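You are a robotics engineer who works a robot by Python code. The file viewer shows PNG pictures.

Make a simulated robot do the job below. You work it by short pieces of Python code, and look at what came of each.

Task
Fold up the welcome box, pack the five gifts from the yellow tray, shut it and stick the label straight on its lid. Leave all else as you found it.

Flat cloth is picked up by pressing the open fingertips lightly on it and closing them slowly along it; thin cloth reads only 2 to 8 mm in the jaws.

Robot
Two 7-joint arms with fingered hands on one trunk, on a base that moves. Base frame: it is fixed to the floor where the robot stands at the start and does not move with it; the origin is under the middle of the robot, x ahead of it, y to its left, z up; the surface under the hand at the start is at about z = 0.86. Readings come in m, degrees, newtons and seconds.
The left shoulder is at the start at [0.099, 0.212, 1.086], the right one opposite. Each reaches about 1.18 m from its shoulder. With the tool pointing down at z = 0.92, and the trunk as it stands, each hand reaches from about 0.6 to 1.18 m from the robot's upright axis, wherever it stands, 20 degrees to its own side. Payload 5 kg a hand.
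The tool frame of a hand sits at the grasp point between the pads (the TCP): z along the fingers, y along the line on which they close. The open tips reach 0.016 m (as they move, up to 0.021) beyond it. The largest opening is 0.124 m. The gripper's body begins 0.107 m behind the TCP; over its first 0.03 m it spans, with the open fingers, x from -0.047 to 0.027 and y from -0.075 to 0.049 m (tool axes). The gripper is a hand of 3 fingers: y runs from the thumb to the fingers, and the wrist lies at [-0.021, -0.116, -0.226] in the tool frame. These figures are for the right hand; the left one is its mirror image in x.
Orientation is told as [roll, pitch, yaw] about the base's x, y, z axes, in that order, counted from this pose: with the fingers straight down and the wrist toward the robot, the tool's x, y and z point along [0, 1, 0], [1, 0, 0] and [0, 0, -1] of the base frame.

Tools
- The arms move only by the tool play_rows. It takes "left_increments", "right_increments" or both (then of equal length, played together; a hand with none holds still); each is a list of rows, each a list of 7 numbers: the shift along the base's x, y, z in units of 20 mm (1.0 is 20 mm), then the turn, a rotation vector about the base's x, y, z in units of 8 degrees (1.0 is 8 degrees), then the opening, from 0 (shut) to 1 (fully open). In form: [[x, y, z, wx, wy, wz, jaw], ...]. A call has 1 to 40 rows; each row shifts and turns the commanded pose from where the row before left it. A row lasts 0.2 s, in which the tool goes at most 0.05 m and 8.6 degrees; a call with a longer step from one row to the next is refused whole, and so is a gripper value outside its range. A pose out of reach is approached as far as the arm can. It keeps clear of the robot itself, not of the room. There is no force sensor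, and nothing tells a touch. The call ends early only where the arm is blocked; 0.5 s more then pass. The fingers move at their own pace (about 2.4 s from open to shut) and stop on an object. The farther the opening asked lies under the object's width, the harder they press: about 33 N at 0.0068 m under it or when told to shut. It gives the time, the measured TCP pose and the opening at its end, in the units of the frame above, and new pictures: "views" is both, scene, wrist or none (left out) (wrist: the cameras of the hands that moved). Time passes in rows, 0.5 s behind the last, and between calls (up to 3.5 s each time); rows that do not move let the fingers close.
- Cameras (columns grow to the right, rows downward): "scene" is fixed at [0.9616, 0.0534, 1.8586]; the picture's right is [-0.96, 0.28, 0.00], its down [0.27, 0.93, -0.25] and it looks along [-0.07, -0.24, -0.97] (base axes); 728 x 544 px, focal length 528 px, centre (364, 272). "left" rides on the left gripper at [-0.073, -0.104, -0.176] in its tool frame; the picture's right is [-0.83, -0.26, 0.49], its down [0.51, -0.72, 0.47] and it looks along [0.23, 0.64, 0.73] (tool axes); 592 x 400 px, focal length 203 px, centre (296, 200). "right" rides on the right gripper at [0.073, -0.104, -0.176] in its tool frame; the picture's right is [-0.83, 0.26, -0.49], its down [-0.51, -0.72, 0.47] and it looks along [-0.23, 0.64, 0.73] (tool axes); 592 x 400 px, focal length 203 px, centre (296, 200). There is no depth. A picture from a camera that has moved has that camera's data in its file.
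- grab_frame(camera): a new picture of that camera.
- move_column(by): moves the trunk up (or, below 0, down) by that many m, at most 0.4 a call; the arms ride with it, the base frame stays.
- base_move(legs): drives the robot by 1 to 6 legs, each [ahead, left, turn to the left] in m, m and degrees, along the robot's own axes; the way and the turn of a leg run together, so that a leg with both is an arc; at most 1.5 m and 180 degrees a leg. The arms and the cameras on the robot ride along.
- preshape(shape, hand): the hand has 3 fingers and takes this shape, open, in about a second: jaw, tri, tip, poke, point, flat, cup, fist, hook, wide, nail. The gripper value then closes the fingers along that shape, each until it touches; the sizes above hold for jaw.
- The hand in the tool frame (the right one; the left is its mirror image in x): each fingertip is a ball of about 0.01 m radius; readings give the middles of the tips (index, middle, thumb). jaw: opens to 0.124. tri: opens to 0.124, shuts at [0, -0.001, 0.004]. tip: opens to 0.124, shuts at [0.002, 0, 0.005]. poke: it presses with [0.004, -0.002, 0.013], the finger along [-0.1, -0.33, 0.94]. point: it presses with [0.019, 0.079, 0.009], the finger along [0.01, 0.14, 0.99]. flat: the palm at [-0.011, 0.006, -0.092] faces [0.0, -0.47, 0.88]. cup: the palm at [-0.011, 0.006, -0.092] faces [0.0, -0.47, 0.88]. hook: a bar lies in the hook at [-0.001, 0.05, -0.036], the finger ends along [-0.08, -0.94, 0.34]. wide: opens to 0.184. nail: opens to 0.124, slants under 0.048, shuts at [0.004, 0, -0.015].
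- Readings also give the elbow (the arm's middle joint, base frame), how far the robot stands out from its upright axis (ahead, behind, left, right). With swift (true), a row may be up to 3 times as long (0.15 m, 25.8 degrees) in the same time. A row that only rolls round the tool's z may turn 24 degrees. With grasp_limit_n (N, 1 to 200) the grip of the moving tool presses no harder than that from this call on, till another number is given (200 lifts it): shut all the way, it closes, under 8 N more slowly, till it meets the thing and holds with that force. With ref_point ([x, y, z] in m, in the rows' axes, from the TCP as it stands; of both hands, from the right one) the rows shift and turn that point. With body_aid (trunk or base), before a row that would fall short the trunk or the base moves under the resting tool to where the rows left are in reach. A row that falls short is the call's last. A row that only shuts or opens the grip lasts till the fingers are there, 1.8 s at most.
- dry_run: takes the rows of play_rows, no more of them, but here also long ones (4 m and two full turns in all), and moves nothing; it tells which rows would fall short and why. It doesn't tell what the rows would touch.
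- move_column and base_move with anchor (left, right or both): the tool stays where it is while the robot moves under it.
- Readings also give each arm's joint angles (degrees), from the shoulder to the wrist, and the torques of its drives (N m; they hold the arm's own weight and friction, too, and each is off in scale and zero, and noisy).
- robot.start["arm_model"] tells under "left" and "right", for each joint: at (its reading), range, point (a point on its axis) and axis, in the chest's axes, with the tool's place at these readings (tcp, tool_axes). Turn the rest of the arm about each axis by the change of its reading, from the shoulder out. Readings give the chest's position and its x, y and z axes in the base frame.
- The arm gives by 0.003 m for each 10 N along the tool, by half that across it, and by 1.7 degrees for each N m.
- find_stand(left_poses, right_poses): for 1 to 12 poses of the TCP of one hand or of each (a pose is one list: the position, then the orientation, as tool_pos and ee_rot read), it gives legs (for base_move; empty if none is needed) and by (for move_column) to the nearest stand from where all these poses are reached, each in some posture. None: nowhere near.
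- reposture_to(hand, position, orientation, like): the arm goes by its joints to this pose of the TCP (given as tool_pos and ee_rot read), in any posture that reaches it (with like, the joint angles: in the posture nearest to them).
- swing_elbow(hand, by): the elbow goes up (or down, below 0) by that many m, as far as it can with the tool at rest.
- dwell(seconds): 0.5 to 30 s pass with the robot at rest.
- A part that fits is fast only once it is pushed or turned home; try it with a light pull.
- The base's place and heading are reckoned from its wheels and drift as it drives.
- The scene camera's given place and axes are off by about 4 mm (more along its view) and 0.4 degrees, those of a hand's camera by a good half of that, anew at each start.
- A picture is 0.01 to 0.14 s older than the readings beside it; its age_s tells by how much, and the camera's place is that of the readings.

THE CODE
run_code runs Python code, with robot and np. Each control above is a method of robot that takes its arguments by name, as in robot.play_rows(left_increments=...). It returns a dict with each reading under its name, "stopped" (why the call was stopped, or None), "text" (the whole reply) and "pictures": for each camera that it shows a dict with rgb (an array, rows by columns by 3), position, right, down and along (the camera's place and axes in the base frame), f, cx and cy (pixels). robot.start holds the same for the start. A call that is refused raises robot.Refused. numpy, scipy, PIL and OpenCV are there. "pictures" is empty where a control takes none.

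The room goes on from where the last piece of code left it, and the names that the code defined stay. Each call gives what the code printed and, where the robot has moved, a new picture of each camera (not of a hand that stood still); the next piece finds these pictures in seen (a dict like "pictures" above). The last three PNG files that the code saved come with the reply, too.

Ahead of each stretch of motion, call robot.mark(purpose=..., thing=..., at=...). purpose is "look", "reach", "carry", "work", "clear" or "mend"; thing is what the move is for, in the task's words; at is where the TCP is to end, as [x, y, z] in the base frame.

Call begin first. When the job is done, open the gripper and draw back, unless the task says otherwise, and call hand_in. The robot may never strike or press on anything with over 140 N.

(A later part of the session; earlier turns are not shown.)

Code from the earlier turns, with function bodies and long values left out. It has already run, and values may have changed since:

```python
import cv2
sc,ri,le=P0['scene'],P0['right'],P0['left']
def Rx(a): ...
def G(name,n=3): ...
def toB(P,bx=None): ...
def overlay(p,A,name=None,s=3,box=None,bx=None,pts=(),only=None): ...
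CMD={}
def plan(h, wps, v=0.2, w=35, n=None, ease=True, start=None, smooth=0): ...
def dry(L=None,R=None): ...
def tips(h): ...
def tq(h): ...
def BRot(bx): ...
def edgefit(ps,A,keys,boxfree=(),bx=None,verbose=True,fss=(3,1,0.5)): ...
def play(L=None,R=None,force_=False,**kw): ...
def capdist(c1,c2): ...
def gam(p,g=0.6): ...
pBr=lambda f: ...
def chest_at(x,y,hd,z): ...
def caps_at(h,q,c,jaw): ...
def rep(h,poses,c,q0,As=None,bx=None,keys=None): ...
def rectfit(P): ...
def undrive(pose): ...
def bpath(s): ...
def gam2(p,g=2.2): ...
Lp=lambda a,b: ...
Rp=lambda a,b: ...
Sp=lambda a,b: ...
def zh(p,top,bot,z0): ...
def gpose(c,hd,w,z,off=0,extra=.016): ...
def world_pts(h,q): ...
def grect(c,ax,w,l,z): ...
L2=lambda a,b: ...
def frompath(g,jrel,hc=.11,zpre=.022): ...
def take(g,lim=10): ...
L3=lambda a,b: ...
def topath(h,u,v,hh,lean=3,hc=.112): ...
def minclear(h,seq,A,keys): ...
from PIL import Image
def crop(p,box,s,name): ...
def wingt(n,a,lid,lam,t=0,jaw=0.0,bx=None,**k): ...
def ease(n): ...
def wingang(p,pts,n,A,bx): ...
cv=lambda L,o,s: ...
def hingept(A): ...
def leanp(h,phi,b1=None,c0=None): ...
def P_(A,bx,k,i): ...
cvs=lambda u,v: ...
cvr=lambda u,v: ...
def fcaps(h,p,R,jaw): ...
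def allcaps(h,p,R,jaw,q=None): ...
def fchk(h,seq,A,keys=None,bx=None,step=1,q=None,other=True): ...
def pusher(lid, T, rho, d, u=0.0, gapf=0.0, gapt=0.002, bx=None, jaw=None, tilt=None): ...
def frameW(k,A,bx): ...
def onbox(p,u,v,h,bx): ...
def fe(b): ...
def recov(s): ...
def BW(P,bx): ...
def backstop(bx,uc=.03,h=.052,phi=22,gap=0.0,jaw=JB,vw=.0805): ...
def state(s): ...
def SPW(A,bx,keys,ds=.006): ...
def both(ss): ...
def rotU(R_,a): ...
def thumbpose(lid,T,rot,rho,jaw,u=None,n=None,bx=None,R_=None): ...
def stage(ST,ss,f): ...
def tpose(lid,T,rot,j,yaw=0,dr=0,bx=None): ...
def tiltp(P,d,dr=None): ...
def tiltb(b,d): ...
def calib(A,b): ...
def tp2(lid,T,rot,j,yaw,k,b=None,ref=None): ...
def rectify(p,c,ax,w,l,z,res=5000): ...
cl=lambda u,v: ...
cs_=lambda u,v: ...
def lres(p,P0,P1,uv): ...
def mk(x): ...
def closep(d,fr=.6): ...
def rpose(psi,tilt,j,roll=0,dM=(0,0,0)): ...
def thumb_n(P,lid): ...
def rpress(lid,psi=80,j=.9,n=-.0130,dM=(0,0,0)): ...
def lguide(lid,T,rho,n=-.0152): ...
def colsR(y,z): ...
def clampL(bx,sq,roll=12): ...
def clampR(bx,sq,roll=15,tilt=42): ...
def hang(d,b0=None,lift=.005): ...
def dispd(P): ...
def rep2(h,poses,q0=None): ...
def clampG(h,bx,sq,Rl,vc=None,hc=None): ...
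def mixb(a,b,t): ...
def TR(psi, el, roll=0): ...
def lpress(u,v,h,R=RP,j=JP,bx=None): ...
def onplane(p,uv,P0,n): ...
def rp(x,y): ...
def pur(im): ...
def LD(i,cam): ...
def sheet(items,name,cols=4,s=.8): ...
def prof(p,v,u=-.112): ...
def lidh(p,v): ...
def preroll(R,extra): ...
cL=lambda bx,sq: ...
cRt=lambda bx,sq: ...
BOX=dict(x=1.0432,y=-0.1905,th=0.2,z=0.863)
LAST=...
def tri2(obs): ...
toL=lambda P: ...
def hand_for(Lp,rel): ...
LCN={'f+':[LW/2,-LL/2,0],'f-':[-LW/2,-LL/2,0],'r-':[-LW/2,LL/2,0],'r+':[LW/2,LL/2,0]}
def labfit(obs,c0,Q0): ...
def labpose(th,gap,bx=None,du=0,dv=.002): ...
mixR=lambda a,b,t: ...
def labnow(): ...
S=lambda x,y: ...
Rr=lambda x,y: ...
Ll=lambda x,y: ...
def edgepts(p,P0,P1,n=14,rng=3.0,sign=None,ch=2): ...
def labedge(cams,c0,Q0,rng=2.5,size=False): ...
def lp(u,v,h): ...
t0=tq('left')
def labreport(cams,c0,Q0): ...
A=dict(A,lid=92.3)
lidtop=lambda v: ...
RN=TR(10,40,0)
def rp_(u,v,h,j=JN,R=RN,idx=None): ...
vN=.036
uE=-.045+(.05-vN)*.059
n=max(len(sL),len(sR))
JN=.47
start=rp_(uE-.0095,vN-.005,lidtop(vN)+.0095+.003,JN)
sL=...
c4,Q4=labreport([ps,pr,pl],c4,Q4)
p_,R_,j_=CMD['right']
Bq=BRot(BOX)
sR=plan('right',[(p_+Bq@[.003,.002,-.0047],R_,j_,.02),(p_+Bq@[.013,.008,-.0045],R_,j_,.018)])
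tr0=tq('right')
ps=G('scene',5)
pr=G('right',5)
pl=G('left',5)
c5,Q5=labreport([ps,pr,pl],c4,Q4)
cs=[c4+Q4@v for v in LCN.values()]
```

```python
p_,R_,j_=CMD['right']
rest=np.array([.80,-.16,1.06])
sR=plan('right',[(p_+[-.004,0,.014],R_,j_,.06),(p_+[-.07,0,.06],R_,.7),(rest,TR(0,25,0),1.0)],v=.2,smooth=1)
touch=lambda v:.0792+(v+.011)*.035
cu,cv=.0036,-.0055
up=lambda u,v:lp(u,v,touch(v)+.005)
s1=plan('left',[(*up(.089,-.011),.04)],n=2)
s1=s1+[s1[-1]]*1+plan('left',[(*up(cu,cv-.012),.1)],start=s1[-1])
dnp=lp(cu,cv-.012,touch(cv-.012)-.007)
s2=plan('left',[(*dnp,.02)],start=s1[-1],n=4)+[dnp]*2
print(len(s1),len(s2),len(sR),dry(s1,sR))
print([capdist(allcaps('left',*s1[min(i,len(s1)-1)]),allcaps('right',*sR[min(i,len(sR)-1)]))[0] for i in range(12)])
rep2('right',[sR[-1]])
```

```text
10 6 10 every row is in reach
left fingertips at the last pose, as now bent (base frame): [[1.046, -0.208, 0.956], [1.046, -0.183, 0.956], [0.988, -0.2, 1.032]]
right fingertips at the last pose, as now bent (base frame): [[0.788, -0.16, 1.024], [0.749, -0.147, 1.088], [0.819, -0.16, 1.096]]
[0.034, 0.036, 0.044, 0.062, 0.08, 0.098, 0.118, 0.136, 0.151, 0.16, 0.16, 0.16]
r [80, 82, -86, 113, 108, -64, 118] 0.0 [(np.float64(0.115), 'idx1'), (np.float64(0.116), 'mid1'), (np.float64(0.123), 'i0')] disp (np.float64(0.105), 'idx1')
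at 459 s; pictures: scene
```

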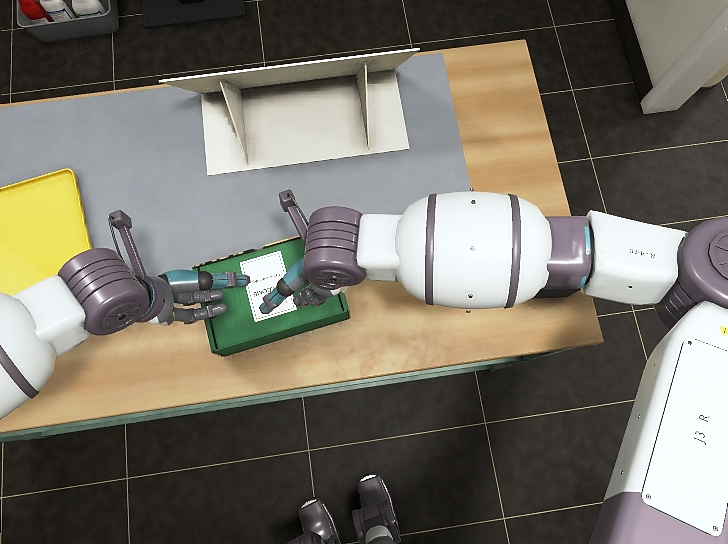

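```python
robot.mark(purpose='work',thing='label (press it on)',at=[float(x) for x in dnp[0]])
play(s1+s2,sR)
print(tq('left')-t0,[toB(t) for t in tips('left')])
ps=G('scene',5);pr=G('right',5);pl=G('left',5)
c6,Q6=labreport([ps,pl],c5,Q5)
Aq,bq=edgefit([ps],A,[],('x','y','th'),BOX)
cs=[c5+Q5@v for v in LCN.values()]
overlay(ps,A,'s.png',8,(185,215,365,370),pts=cs,only=['lid'])
```

```text
left B [-0.0215 -0.0085  0.1254] err mm [2.2 0.8 4.6] deg 1.0 w 0.0727 q [  98   26 -109  104   90  -58  162] el [ 1.51 -0.03  1.37]
right B [-0.2433  0.0302  0.1982] err mm [-0.2 -1.1  1.2] deg 0.0 w 0.1186 q [ 79  82 -85 113 108 -64 118] el [0.42 0.23 1.35]
[-4.12 -0.9  -4.38  0.67 -0.04 -0.54  0.24] [array([ 0.0042, -0.0176,  0.0854]), array([0.0016, 0.0056, 0.0887]), array([-0.0548, -0.0081,  0.1603])]
43 rms 0.1
41 rms 0.18
centre [ 0.0069 -0.0047  0.0755] yaw -0.51 normal [ 0.149 -0.056  0.987] [array([ 0.0442, -0.0619,  0.0666]), array([-0.0314, -0.0619,  0.0781]), array([-0.0304,  0.0526,  0.0844]), array([0.0452, 0.0526, 0.073 ])]
{} {'x': 1.0456, 'y': -0.1899, 'th': 1.1856, 'z': 0.863, 'rx': 0.0, 'ry': 0.0} inl 0.62
at 462 s; pictures: scene, right, left, s.png
```

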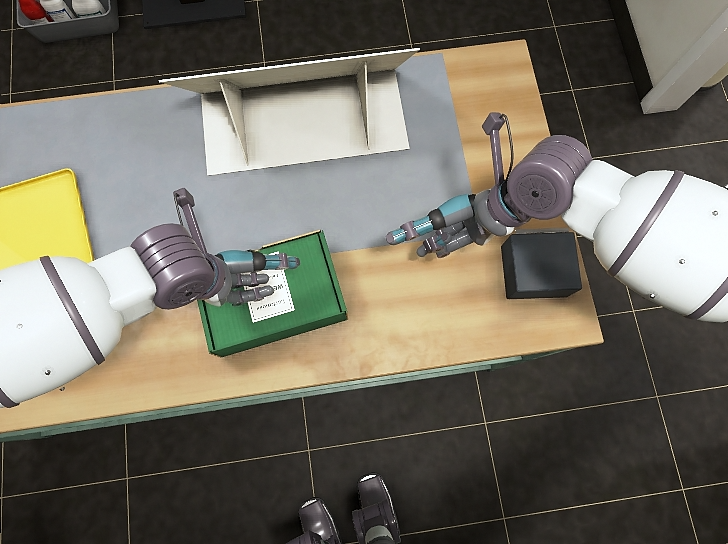

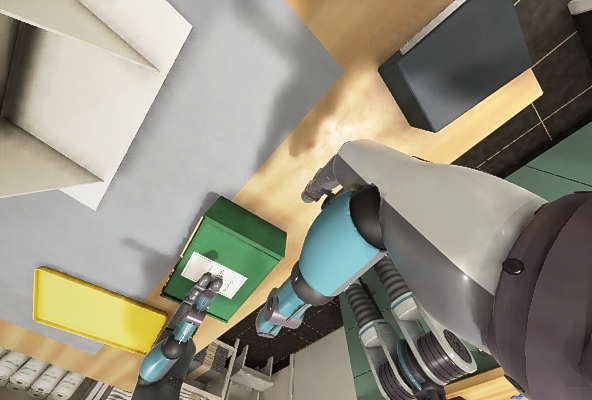

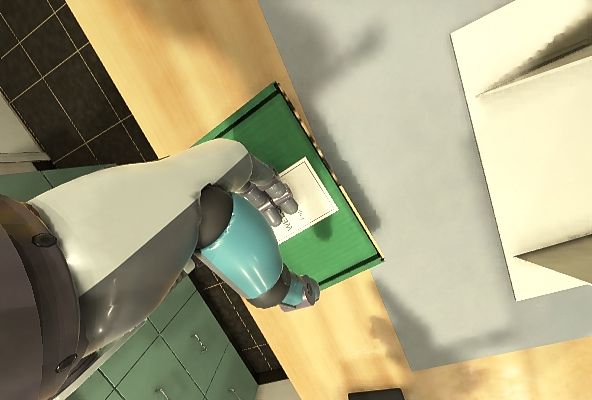

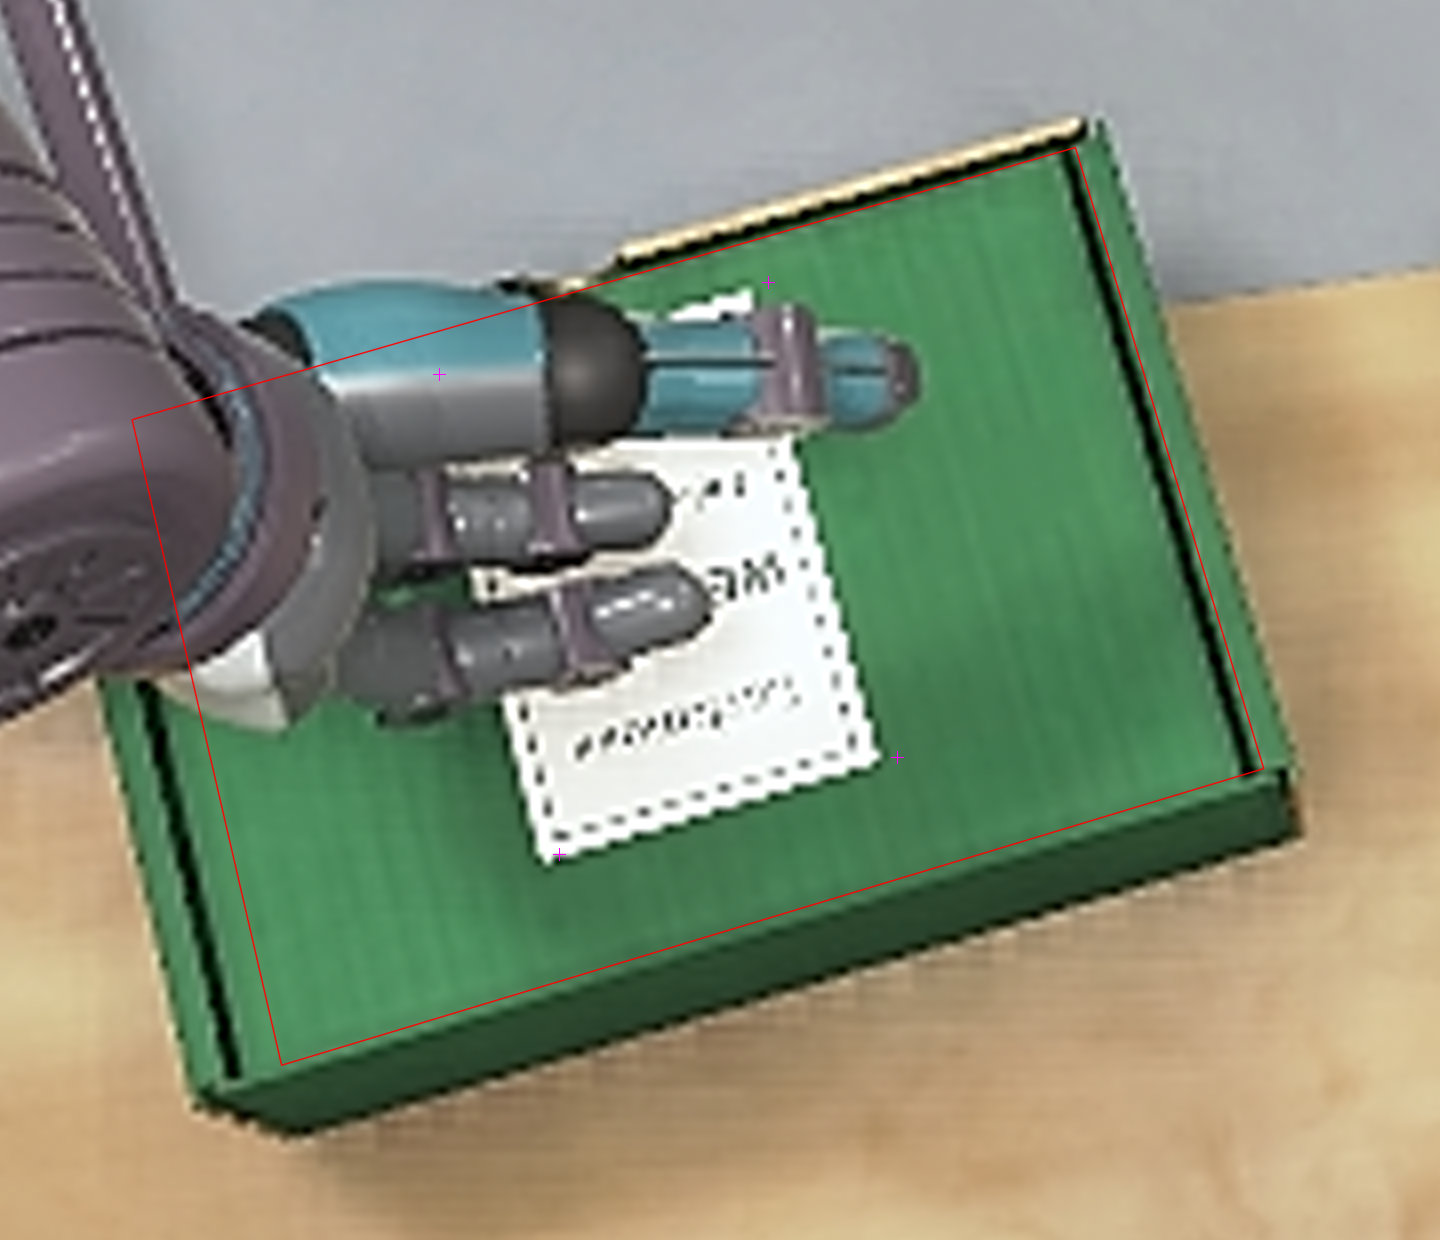

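```python
BOX=dict(BOX,x=1.0468,y=-.1902,th=.3)
touch=lambda v:.0778+(v+.011)*.042
up=lambda u,v:lp(u,v,touch(v)+.0045)
dw=lambda u,v:lp(u,v,touch(v)-.0075)
cu=.0036
p_,R_,j_=CMD['left'];here=[p_+[0,0,-.002],R_,j_]
seq=[here,here,here]
def lerp(a,b,t): return [a[0]+(b[0]-a[0])*t,a[1],a[2]]
prevUp=[here[0]+[0,0,.012],R_,j_];seq+=[lerp(here,prevUp,.6),prevUp]
for u,v in((cu-.019,-.048),(cu-.019,.014),(cu+.019,.014),(cu+.019,-.048)):
    U_=up(u,v);D_=dw(u,v);d=np.linalg.norm(U_[0]-prevUp[0]);n=2 if d<.045 else 3
    seq+=[lerp(prevUp,U_,t) for t in([.5,1] if n==2 else[.27,.73,1])]
    seq+=[lerp(U_,D_,.55),D_,D_,D_,lerp(D_,U_,.6),U_];prevUp=U_
print(len(seq))
robot.mark(purpose='work',thing='label (press it on all over)',at=[float(x) for x in seq[-1][0]])
play(seq)
ps=G('scene',5);pr=G('right',5);pl=G('left',5)
Aq,bq=edgefit([ps],A,[],('x','y','th'),BOX)
Image.fromarray(np.hstack([rectify(p,BW((0,0,0),BOX),BOX['th'],.28,.2,.941,res=3000) for p in(ps,pl)])).save('ab.png')
```

```text
39
left B [-0.0028 -0.0387  0.131 ] err mm [1.9 1.1 1.5] deg 0.2 w 0.0767 q [  98   28 -109  100   93  -58  156] el [ 1.53 -0.02  1.37]
{} {'x': 1.0471, 'y': -0.1892, 'th': -0.0931, 'z': 0.863, 'rx': 0.0, 'ry': 0.0} inl 0.64
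at 471 s; pictures: scene, left, ab.png
```

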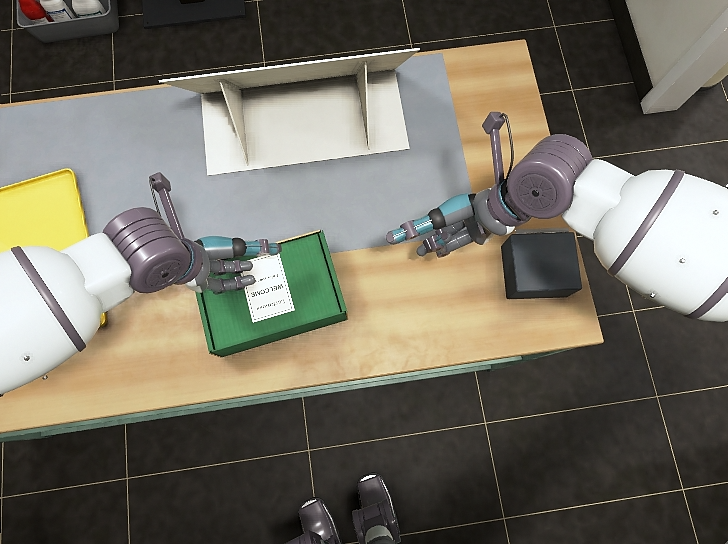

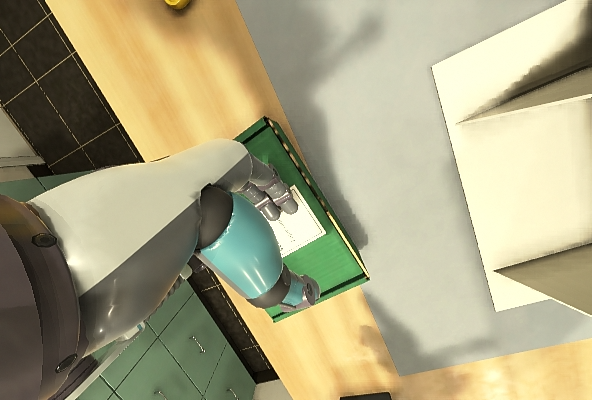

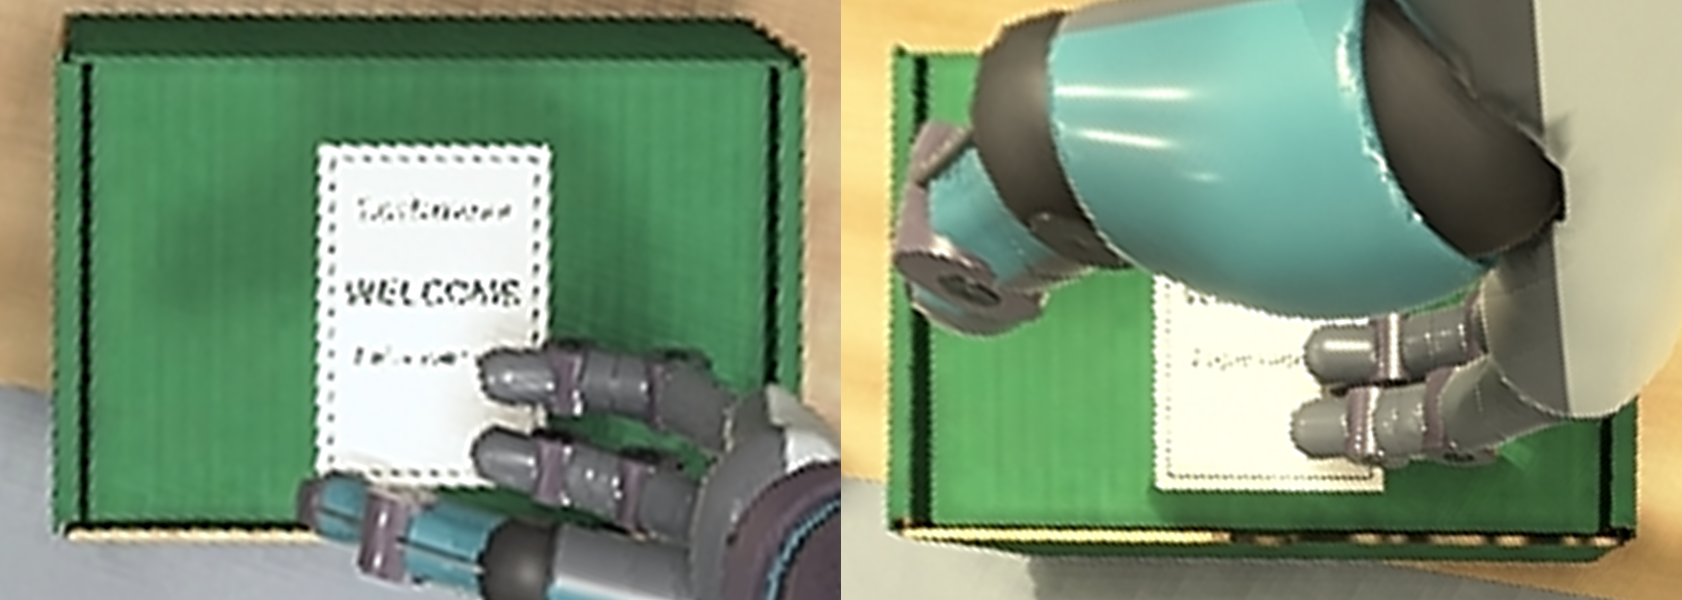

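```python
BOX=dict(BOX,x=1.0478,y=-.1897,th=.1)
PSb=ps
RF=TR(0,25,0);idx=np.array(LAST['right_fingertips'][0]);print(idx)
fence=[BW((-.1385,-.005,.062),BOX)-RF@idx,RF,1.0]
sR=plan('right',[(fence[0]+[-.02,0,.006],RF,1.0,.16),(*fence,.05)],smooth=1)
v0=-.017
a0=up(.058,v0);a1=lp(.058,v0,touch(v0)-.0022);a2=lp(.040,v0,touch(v0)-.0022)
sL=plan('left',[(*a0,.05)],n=len(sR)-2);sL=sL+plan('left',[(*a1,.02),(*a2,.025)],start=sL[-1])
print(len(sL),len(sR),dry(sL,sR),capdist(allcaps('left',*a2),allcaps('right',*fence)));rep2('right',[fence])
```

```text
[0.0005 0.0721 0.0033]
15 9 every row is in reach
left fingertips at the last pose, as now bent (base frame): [[1.087, -0.207, 0.948], [1.09, -0.182, 0.944], [1.029, -0.198, 1.024]]
right fingertips at the last pose, as now bent (base frame): [[0.909, -0.195, 0.927], [0.886, -0.182, 1.02], [0.968, -0.195, 1.058]] (0.043, 't0', 't0')
r [77, 67, -88, 112, 97, -56, 133] 0.0 [(np.float64(0.055), 'i0'), (np.float64(0.055), 'm0'), (np.float64(0.056), 'idx1')] disp (np.float64(0.207), 'hand')
at 471 s; pictures: scene
```

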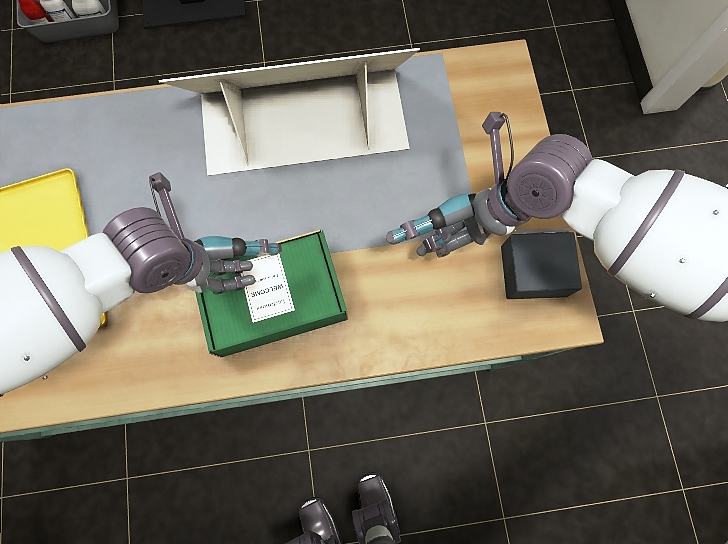

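```python
robot.mark(purpose='work',thing='label (try with a light push that it sticks)',at=[float(x) for x in a2[0]])
play(sL,sR)
print(tq('left')-t0,[toB(t) for t in tips('left')],toB(tips('right')[0]))
ps=G('scene',5);pr=G('right',5);pl=G('left',5)
ims=[rectify(p,BW((0,0,0),BOX),BOX['th'],.28,.2,.941,res=4000) for p in(PSb,ps)]
Image.fromarray(np.vstack(ims)).save('ac.png')
def urow(im,v):
    r=int((.1-v)*4000);g=im[r-10:r+10].astype(float).mean(0);x=(np.arange(im.shape[1])-im.shape[1]/2)/4
    b=g[:,2];m=(b>150);i=np.where(m&(np.abs(x)<70))[0]
    dk=lambda lo,hi:x[(x>lo)&(x<hi)][np.argmin(g[(x>lo)&(x<hi),1])]
    return 'label',x[i[0]],x[i[-1]],'gaps',dk(-120,-100),dk(105,122)
for im in ims: print(urow(im,.043))
```

```text
left B [ 0.0183 -0.0094  0.1287] err mm [ 5.6 -0.6  4.6] deg 0.9 w 0.0741 q [  99   31 -110  106   91  -58  159] el [ 1.55 -0.01  1.37]
right B [-0.1128 -0.0049  0.1299] err mm [-1.8 -0.4  1.2] deg 0.0 w 0.1186 q [ 78  67 -90 112  97 -56 133] el [0.47 0.12 1.3 ]
[-2.79 -1.7  -2.19  2.96  0.31  0.27  0.09] [array([ 0.044 , -0.0186,  0.0887]), array([0.0434, 0.0045, 0.0886]), array([-0.0149, -0.0089,  0.1636])] [-0.1403 -0.0054  0.0632]
('label', np.float64(-35.0), np.float64(41.75), 'gaps', np.float64(-112.75), np.float64(116.25))
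('label', np.float64(-35.0), np.float64(41.75), 'gaps', np.float64(-112.75), np.float64(116.25))
at 475 s; pictures: scene, right, left, ac.png
```

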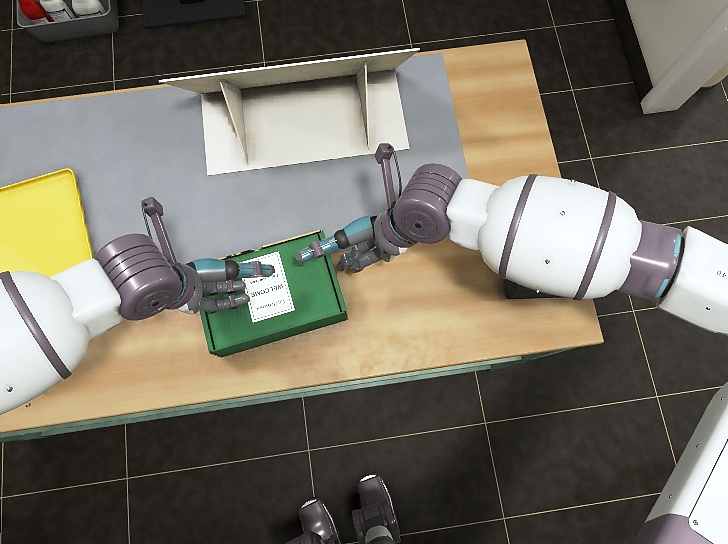

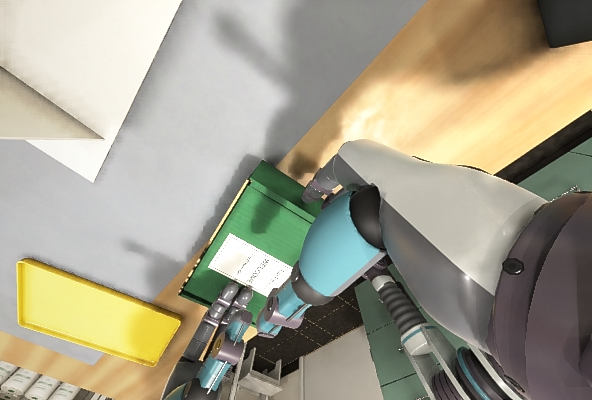

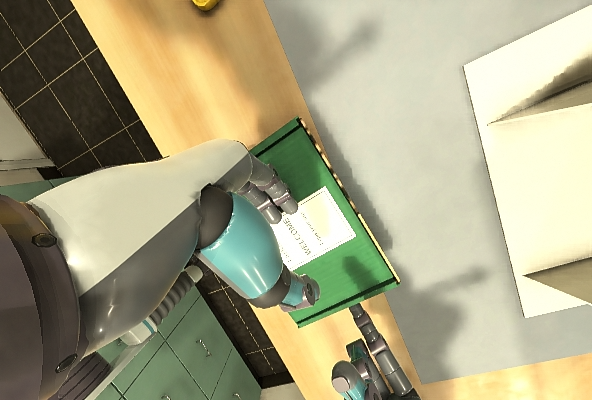

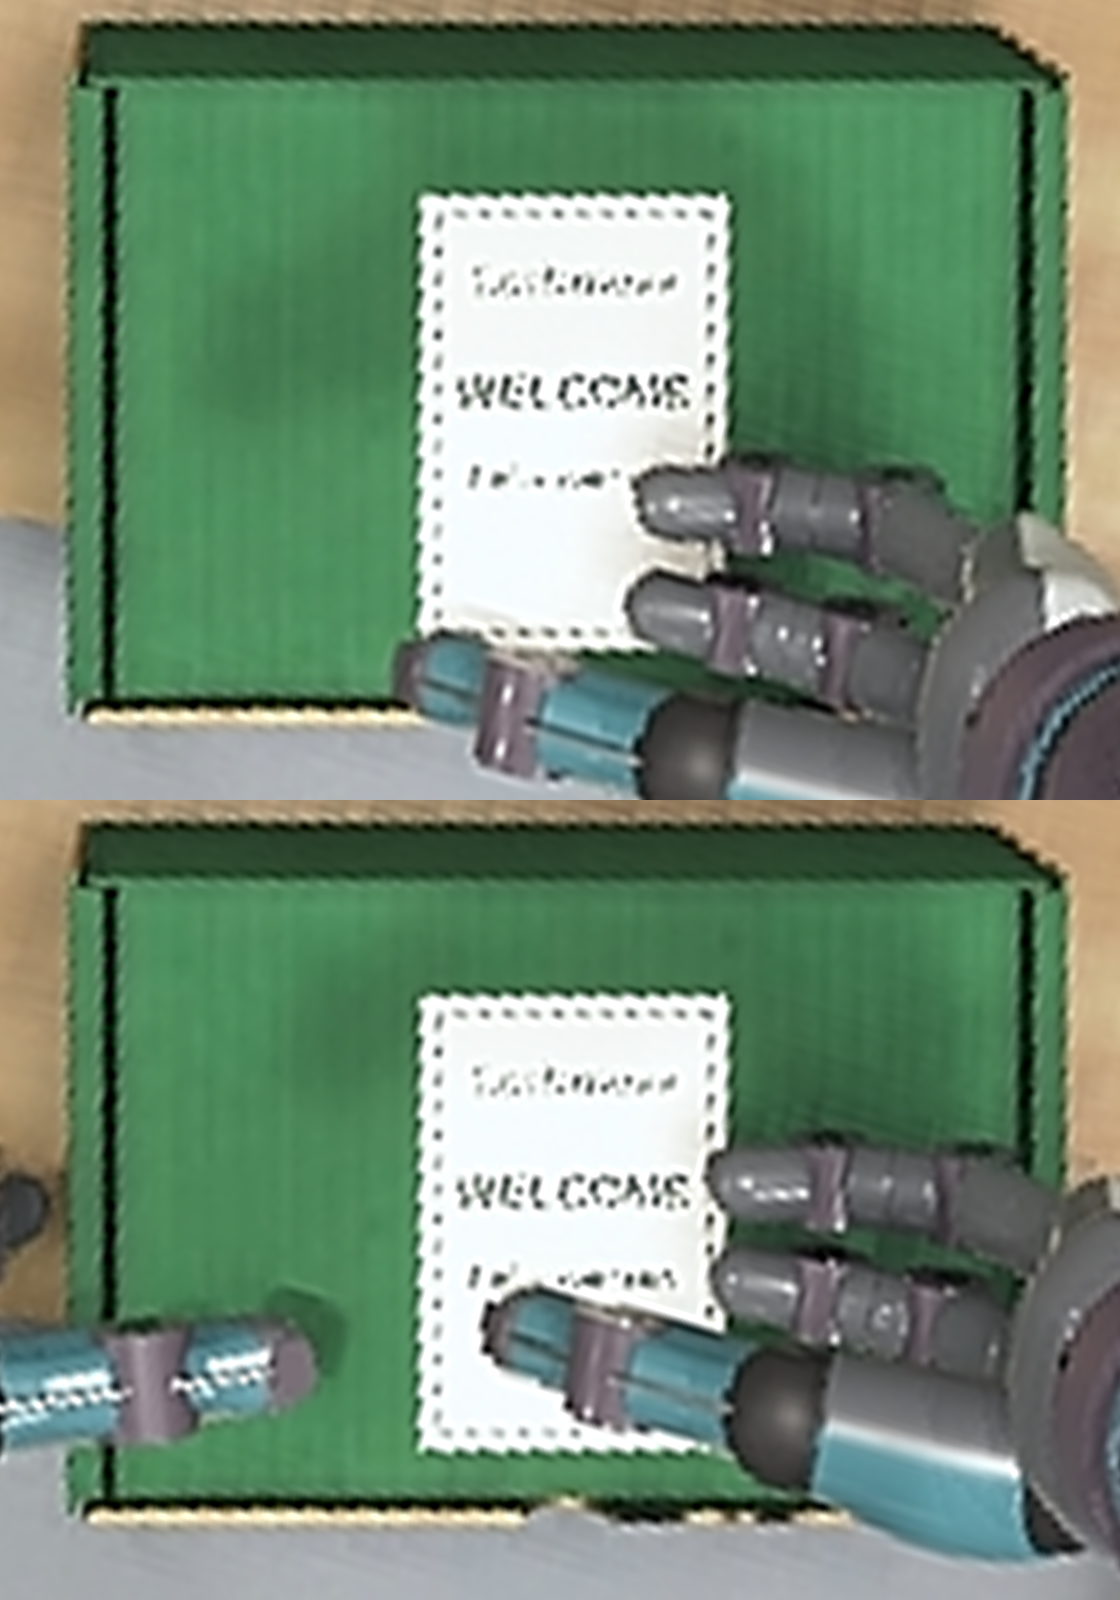

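```python
p_,R_,j_=CMD['left']
endL=np.array([1.235,-.17,1.10]);endR=np.array([.83,-.18,1.09])
sL=plan('left',[(p_+[.005,0,.016],R_,j_,.05),(p_+[.07,.005,.075],R_,.85),(endL,TR(180,32,0),1.0)],v=.2,smooth=1)
p_,R_,j_=CMD['right']
sR=plan('right',[(p_+[-.018,0,.006],R_,1.0,.06),(endR,R_,1.0)],v=.15,smooth=1)
robot.mark(purpose='clear',thing='welcome box',at=[float(x) for x in endL])
play(sL,sR)
ps=G('scene',6);pr=G('right',5);pl=G('left',5)
Aq,bq=edgefit([ps],A,[],('x','y','th'),BOX)
BOX=dict(bq);
c7,Q7=labreport([ps,pl,pr],BW((.003,-.0055,.077),BOX),BRot(BOX)@Rx(2.4))
s0=robot.start['pictures']['scene']['rgb'] if 'pictures' in robot.start else sc['rgb']
Image.fromarray(cv2.resize((.5*s0+.5*ps['rgb']).astype(np.uint8),None,fx=2,fy=2,interpolation=cv2.INTER_CUBIC)).save('ad.png')
crop(ps,(170,205,370,375),7,'ae.png')
Image.fromarray(np.hstack([cv2.resize(gam(p,.7)['rgb'][b[1]:b[3],b[0]:b[2]],None,fx=4,fy=4,interpolation=cv2.INTER_CUBIC) for p,b in((pl,(260,160,460,360)),(pr,(140,160,340,360)))])).save('af.png')
```

```text
left B [0.1904 0.0206 0.2378] err mm [3.2 1.2 0.8] deg 0.2 w 0.1211 q [ 105   56 -106  115  103  -62  140] el [1.7  0.13 1.4 ]
right B [-0.2186  0.0093  0.2275] err mm [-0.8 -0.8  0.5] deg 0.0 w 0.1186 q [ 82  79 -83 113 107 -66 123] el [0.42 0.2  1.35]
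{} {'x': 1.0471, 'y': -0.188, 'th': -0.1365, 'z': 0.863, 'rx': 0.0, 'ry': 0.0} inl 0.6
168 rms 0.42
168 rms 0.41
centre [ 0.0036 -0.0075  0.0785] yaw 0.13 normal [-0.007 -0.033  0.999] [array([ 0.042 , -0.0648,  0.0769]), array([-0.0345, -0.0649,  0.0764]), array([-0.0348,  0.0497,  0.0802]), array([0.0417, 0.0499, 0.0807])]
at 477 s; pictures: scene, right, left, ad.png, ae.png, af.png
```

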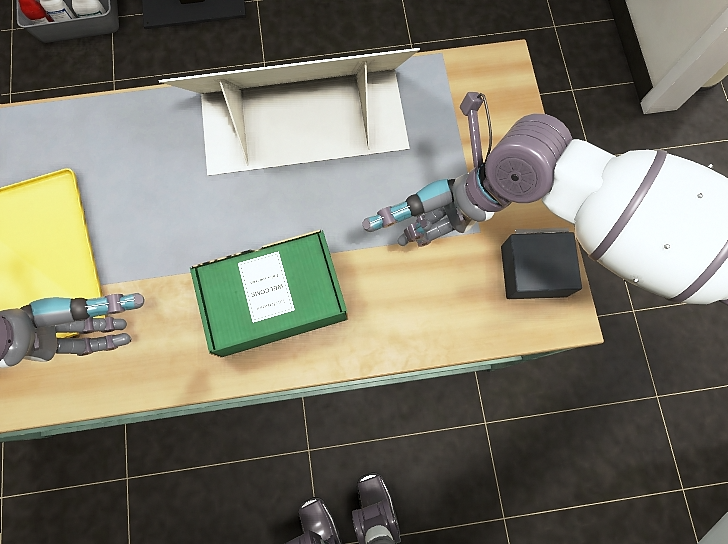

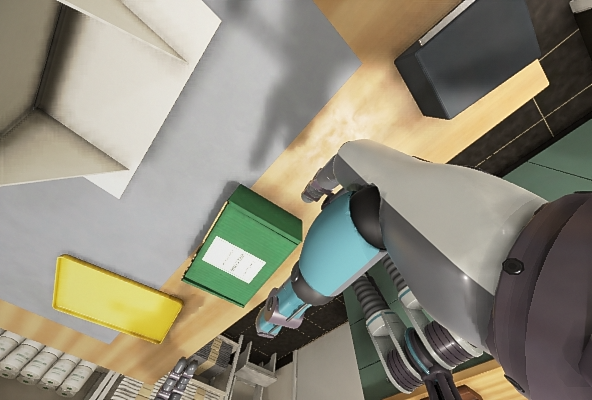

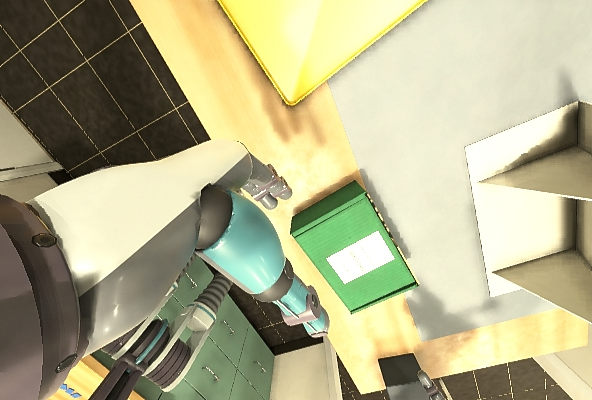

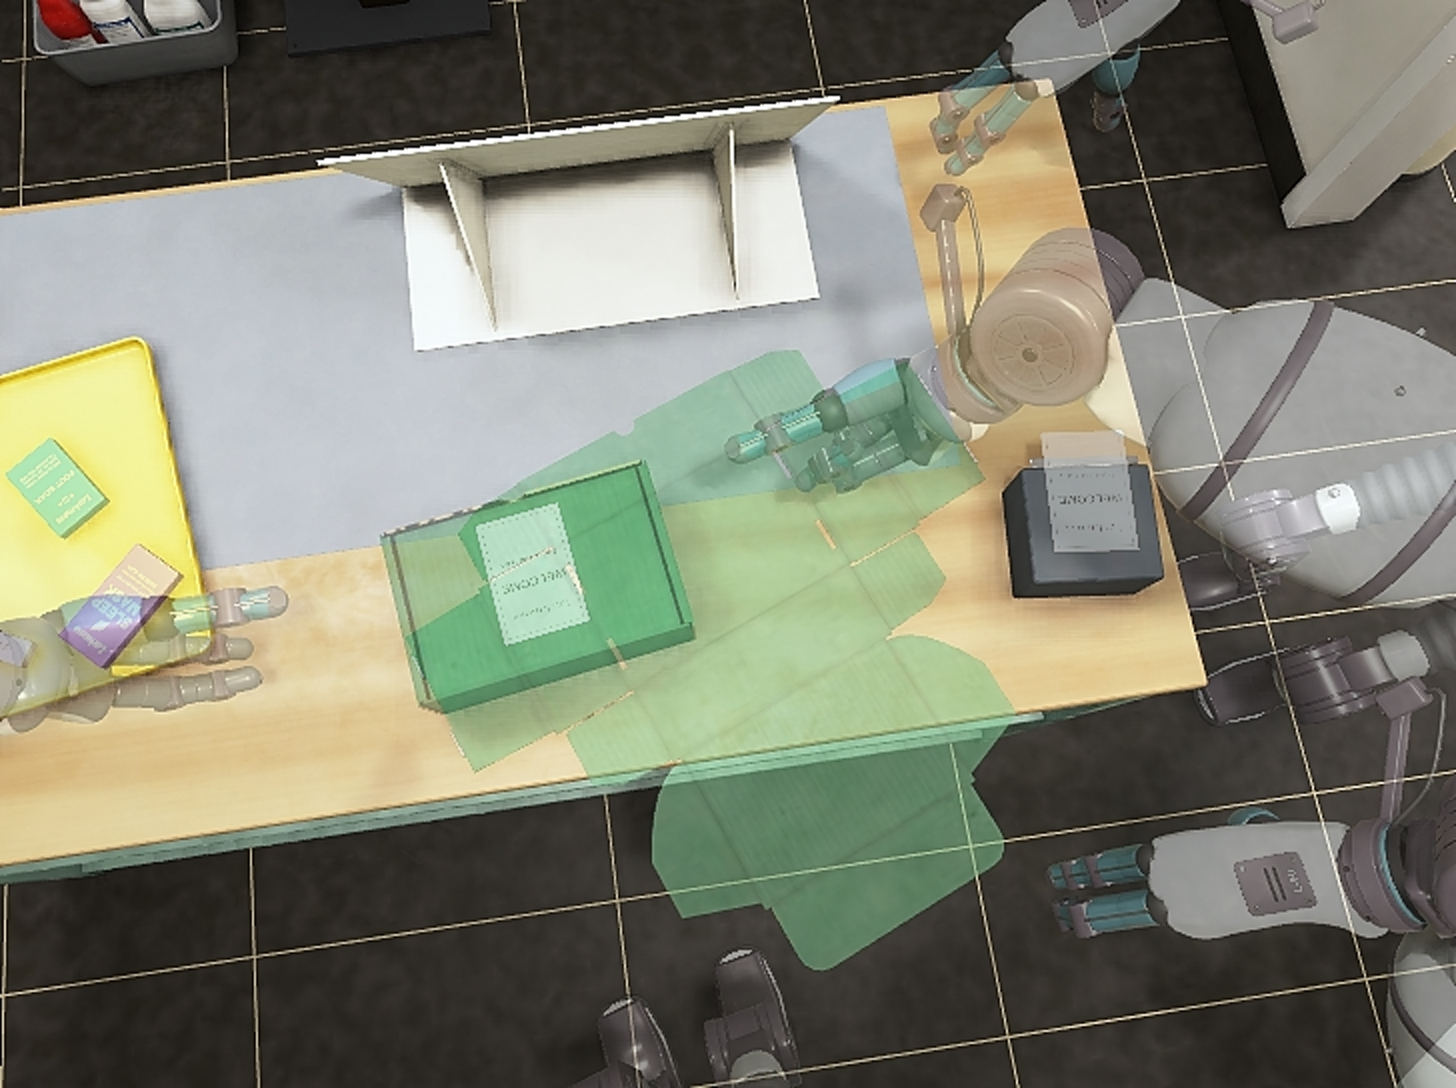

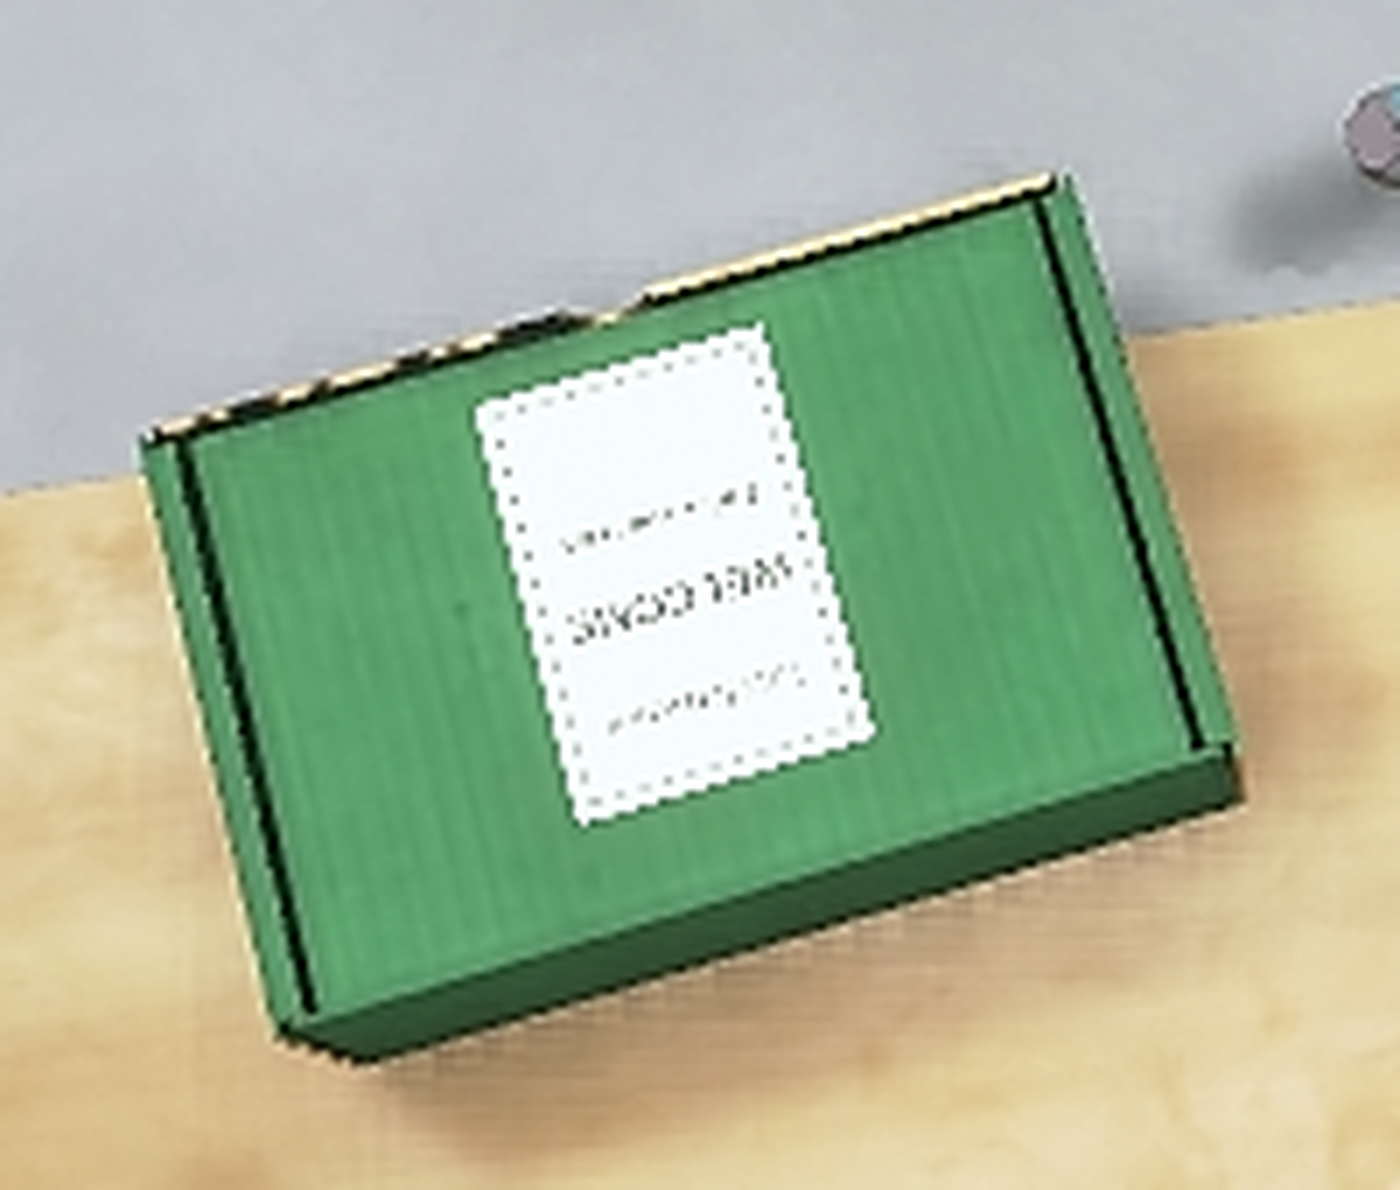

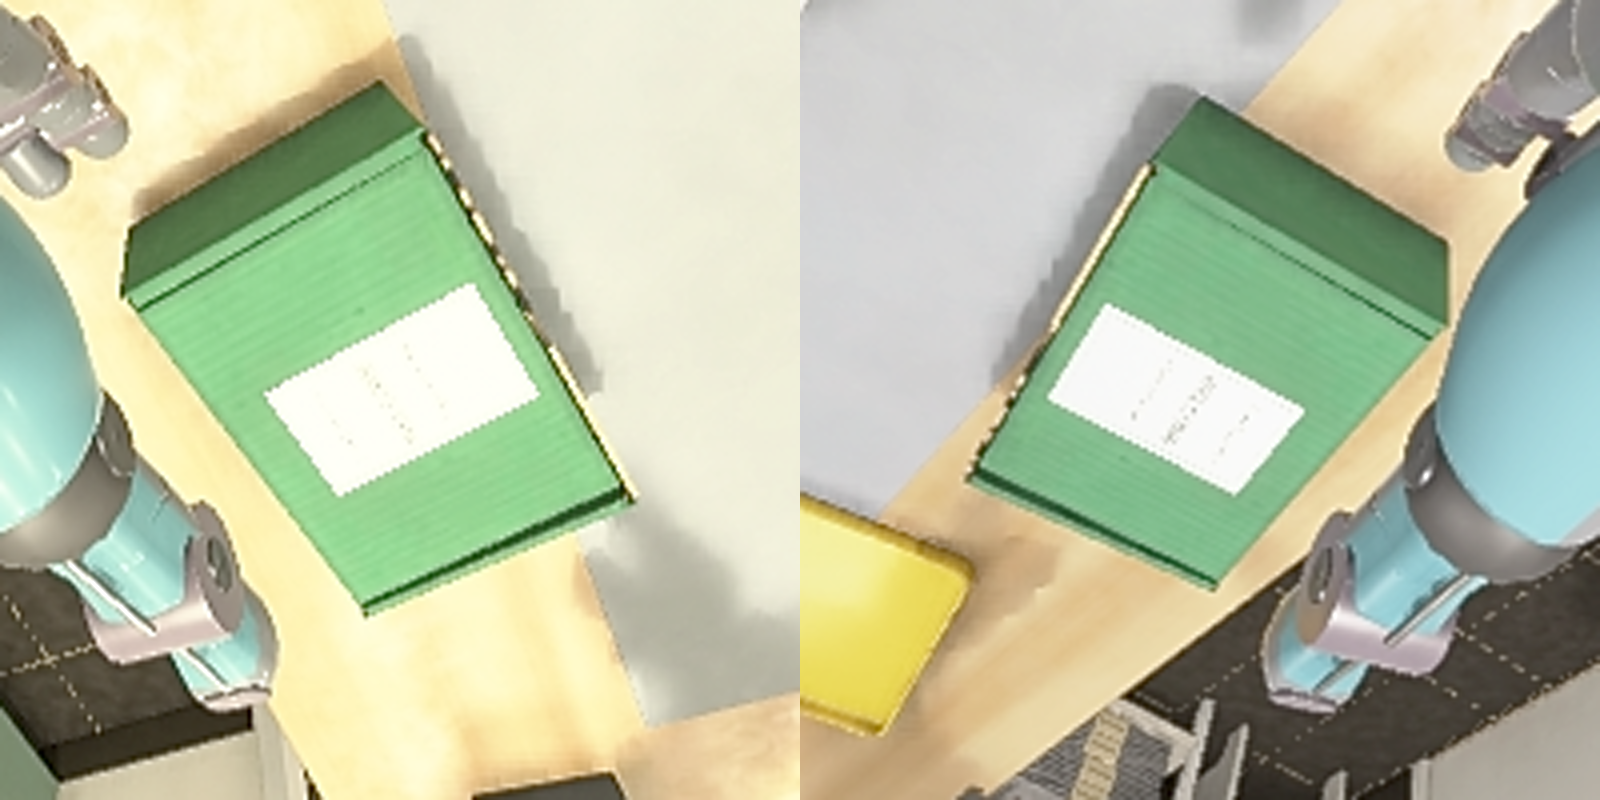

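Request:
hand_in()

```text
Handed in.
```

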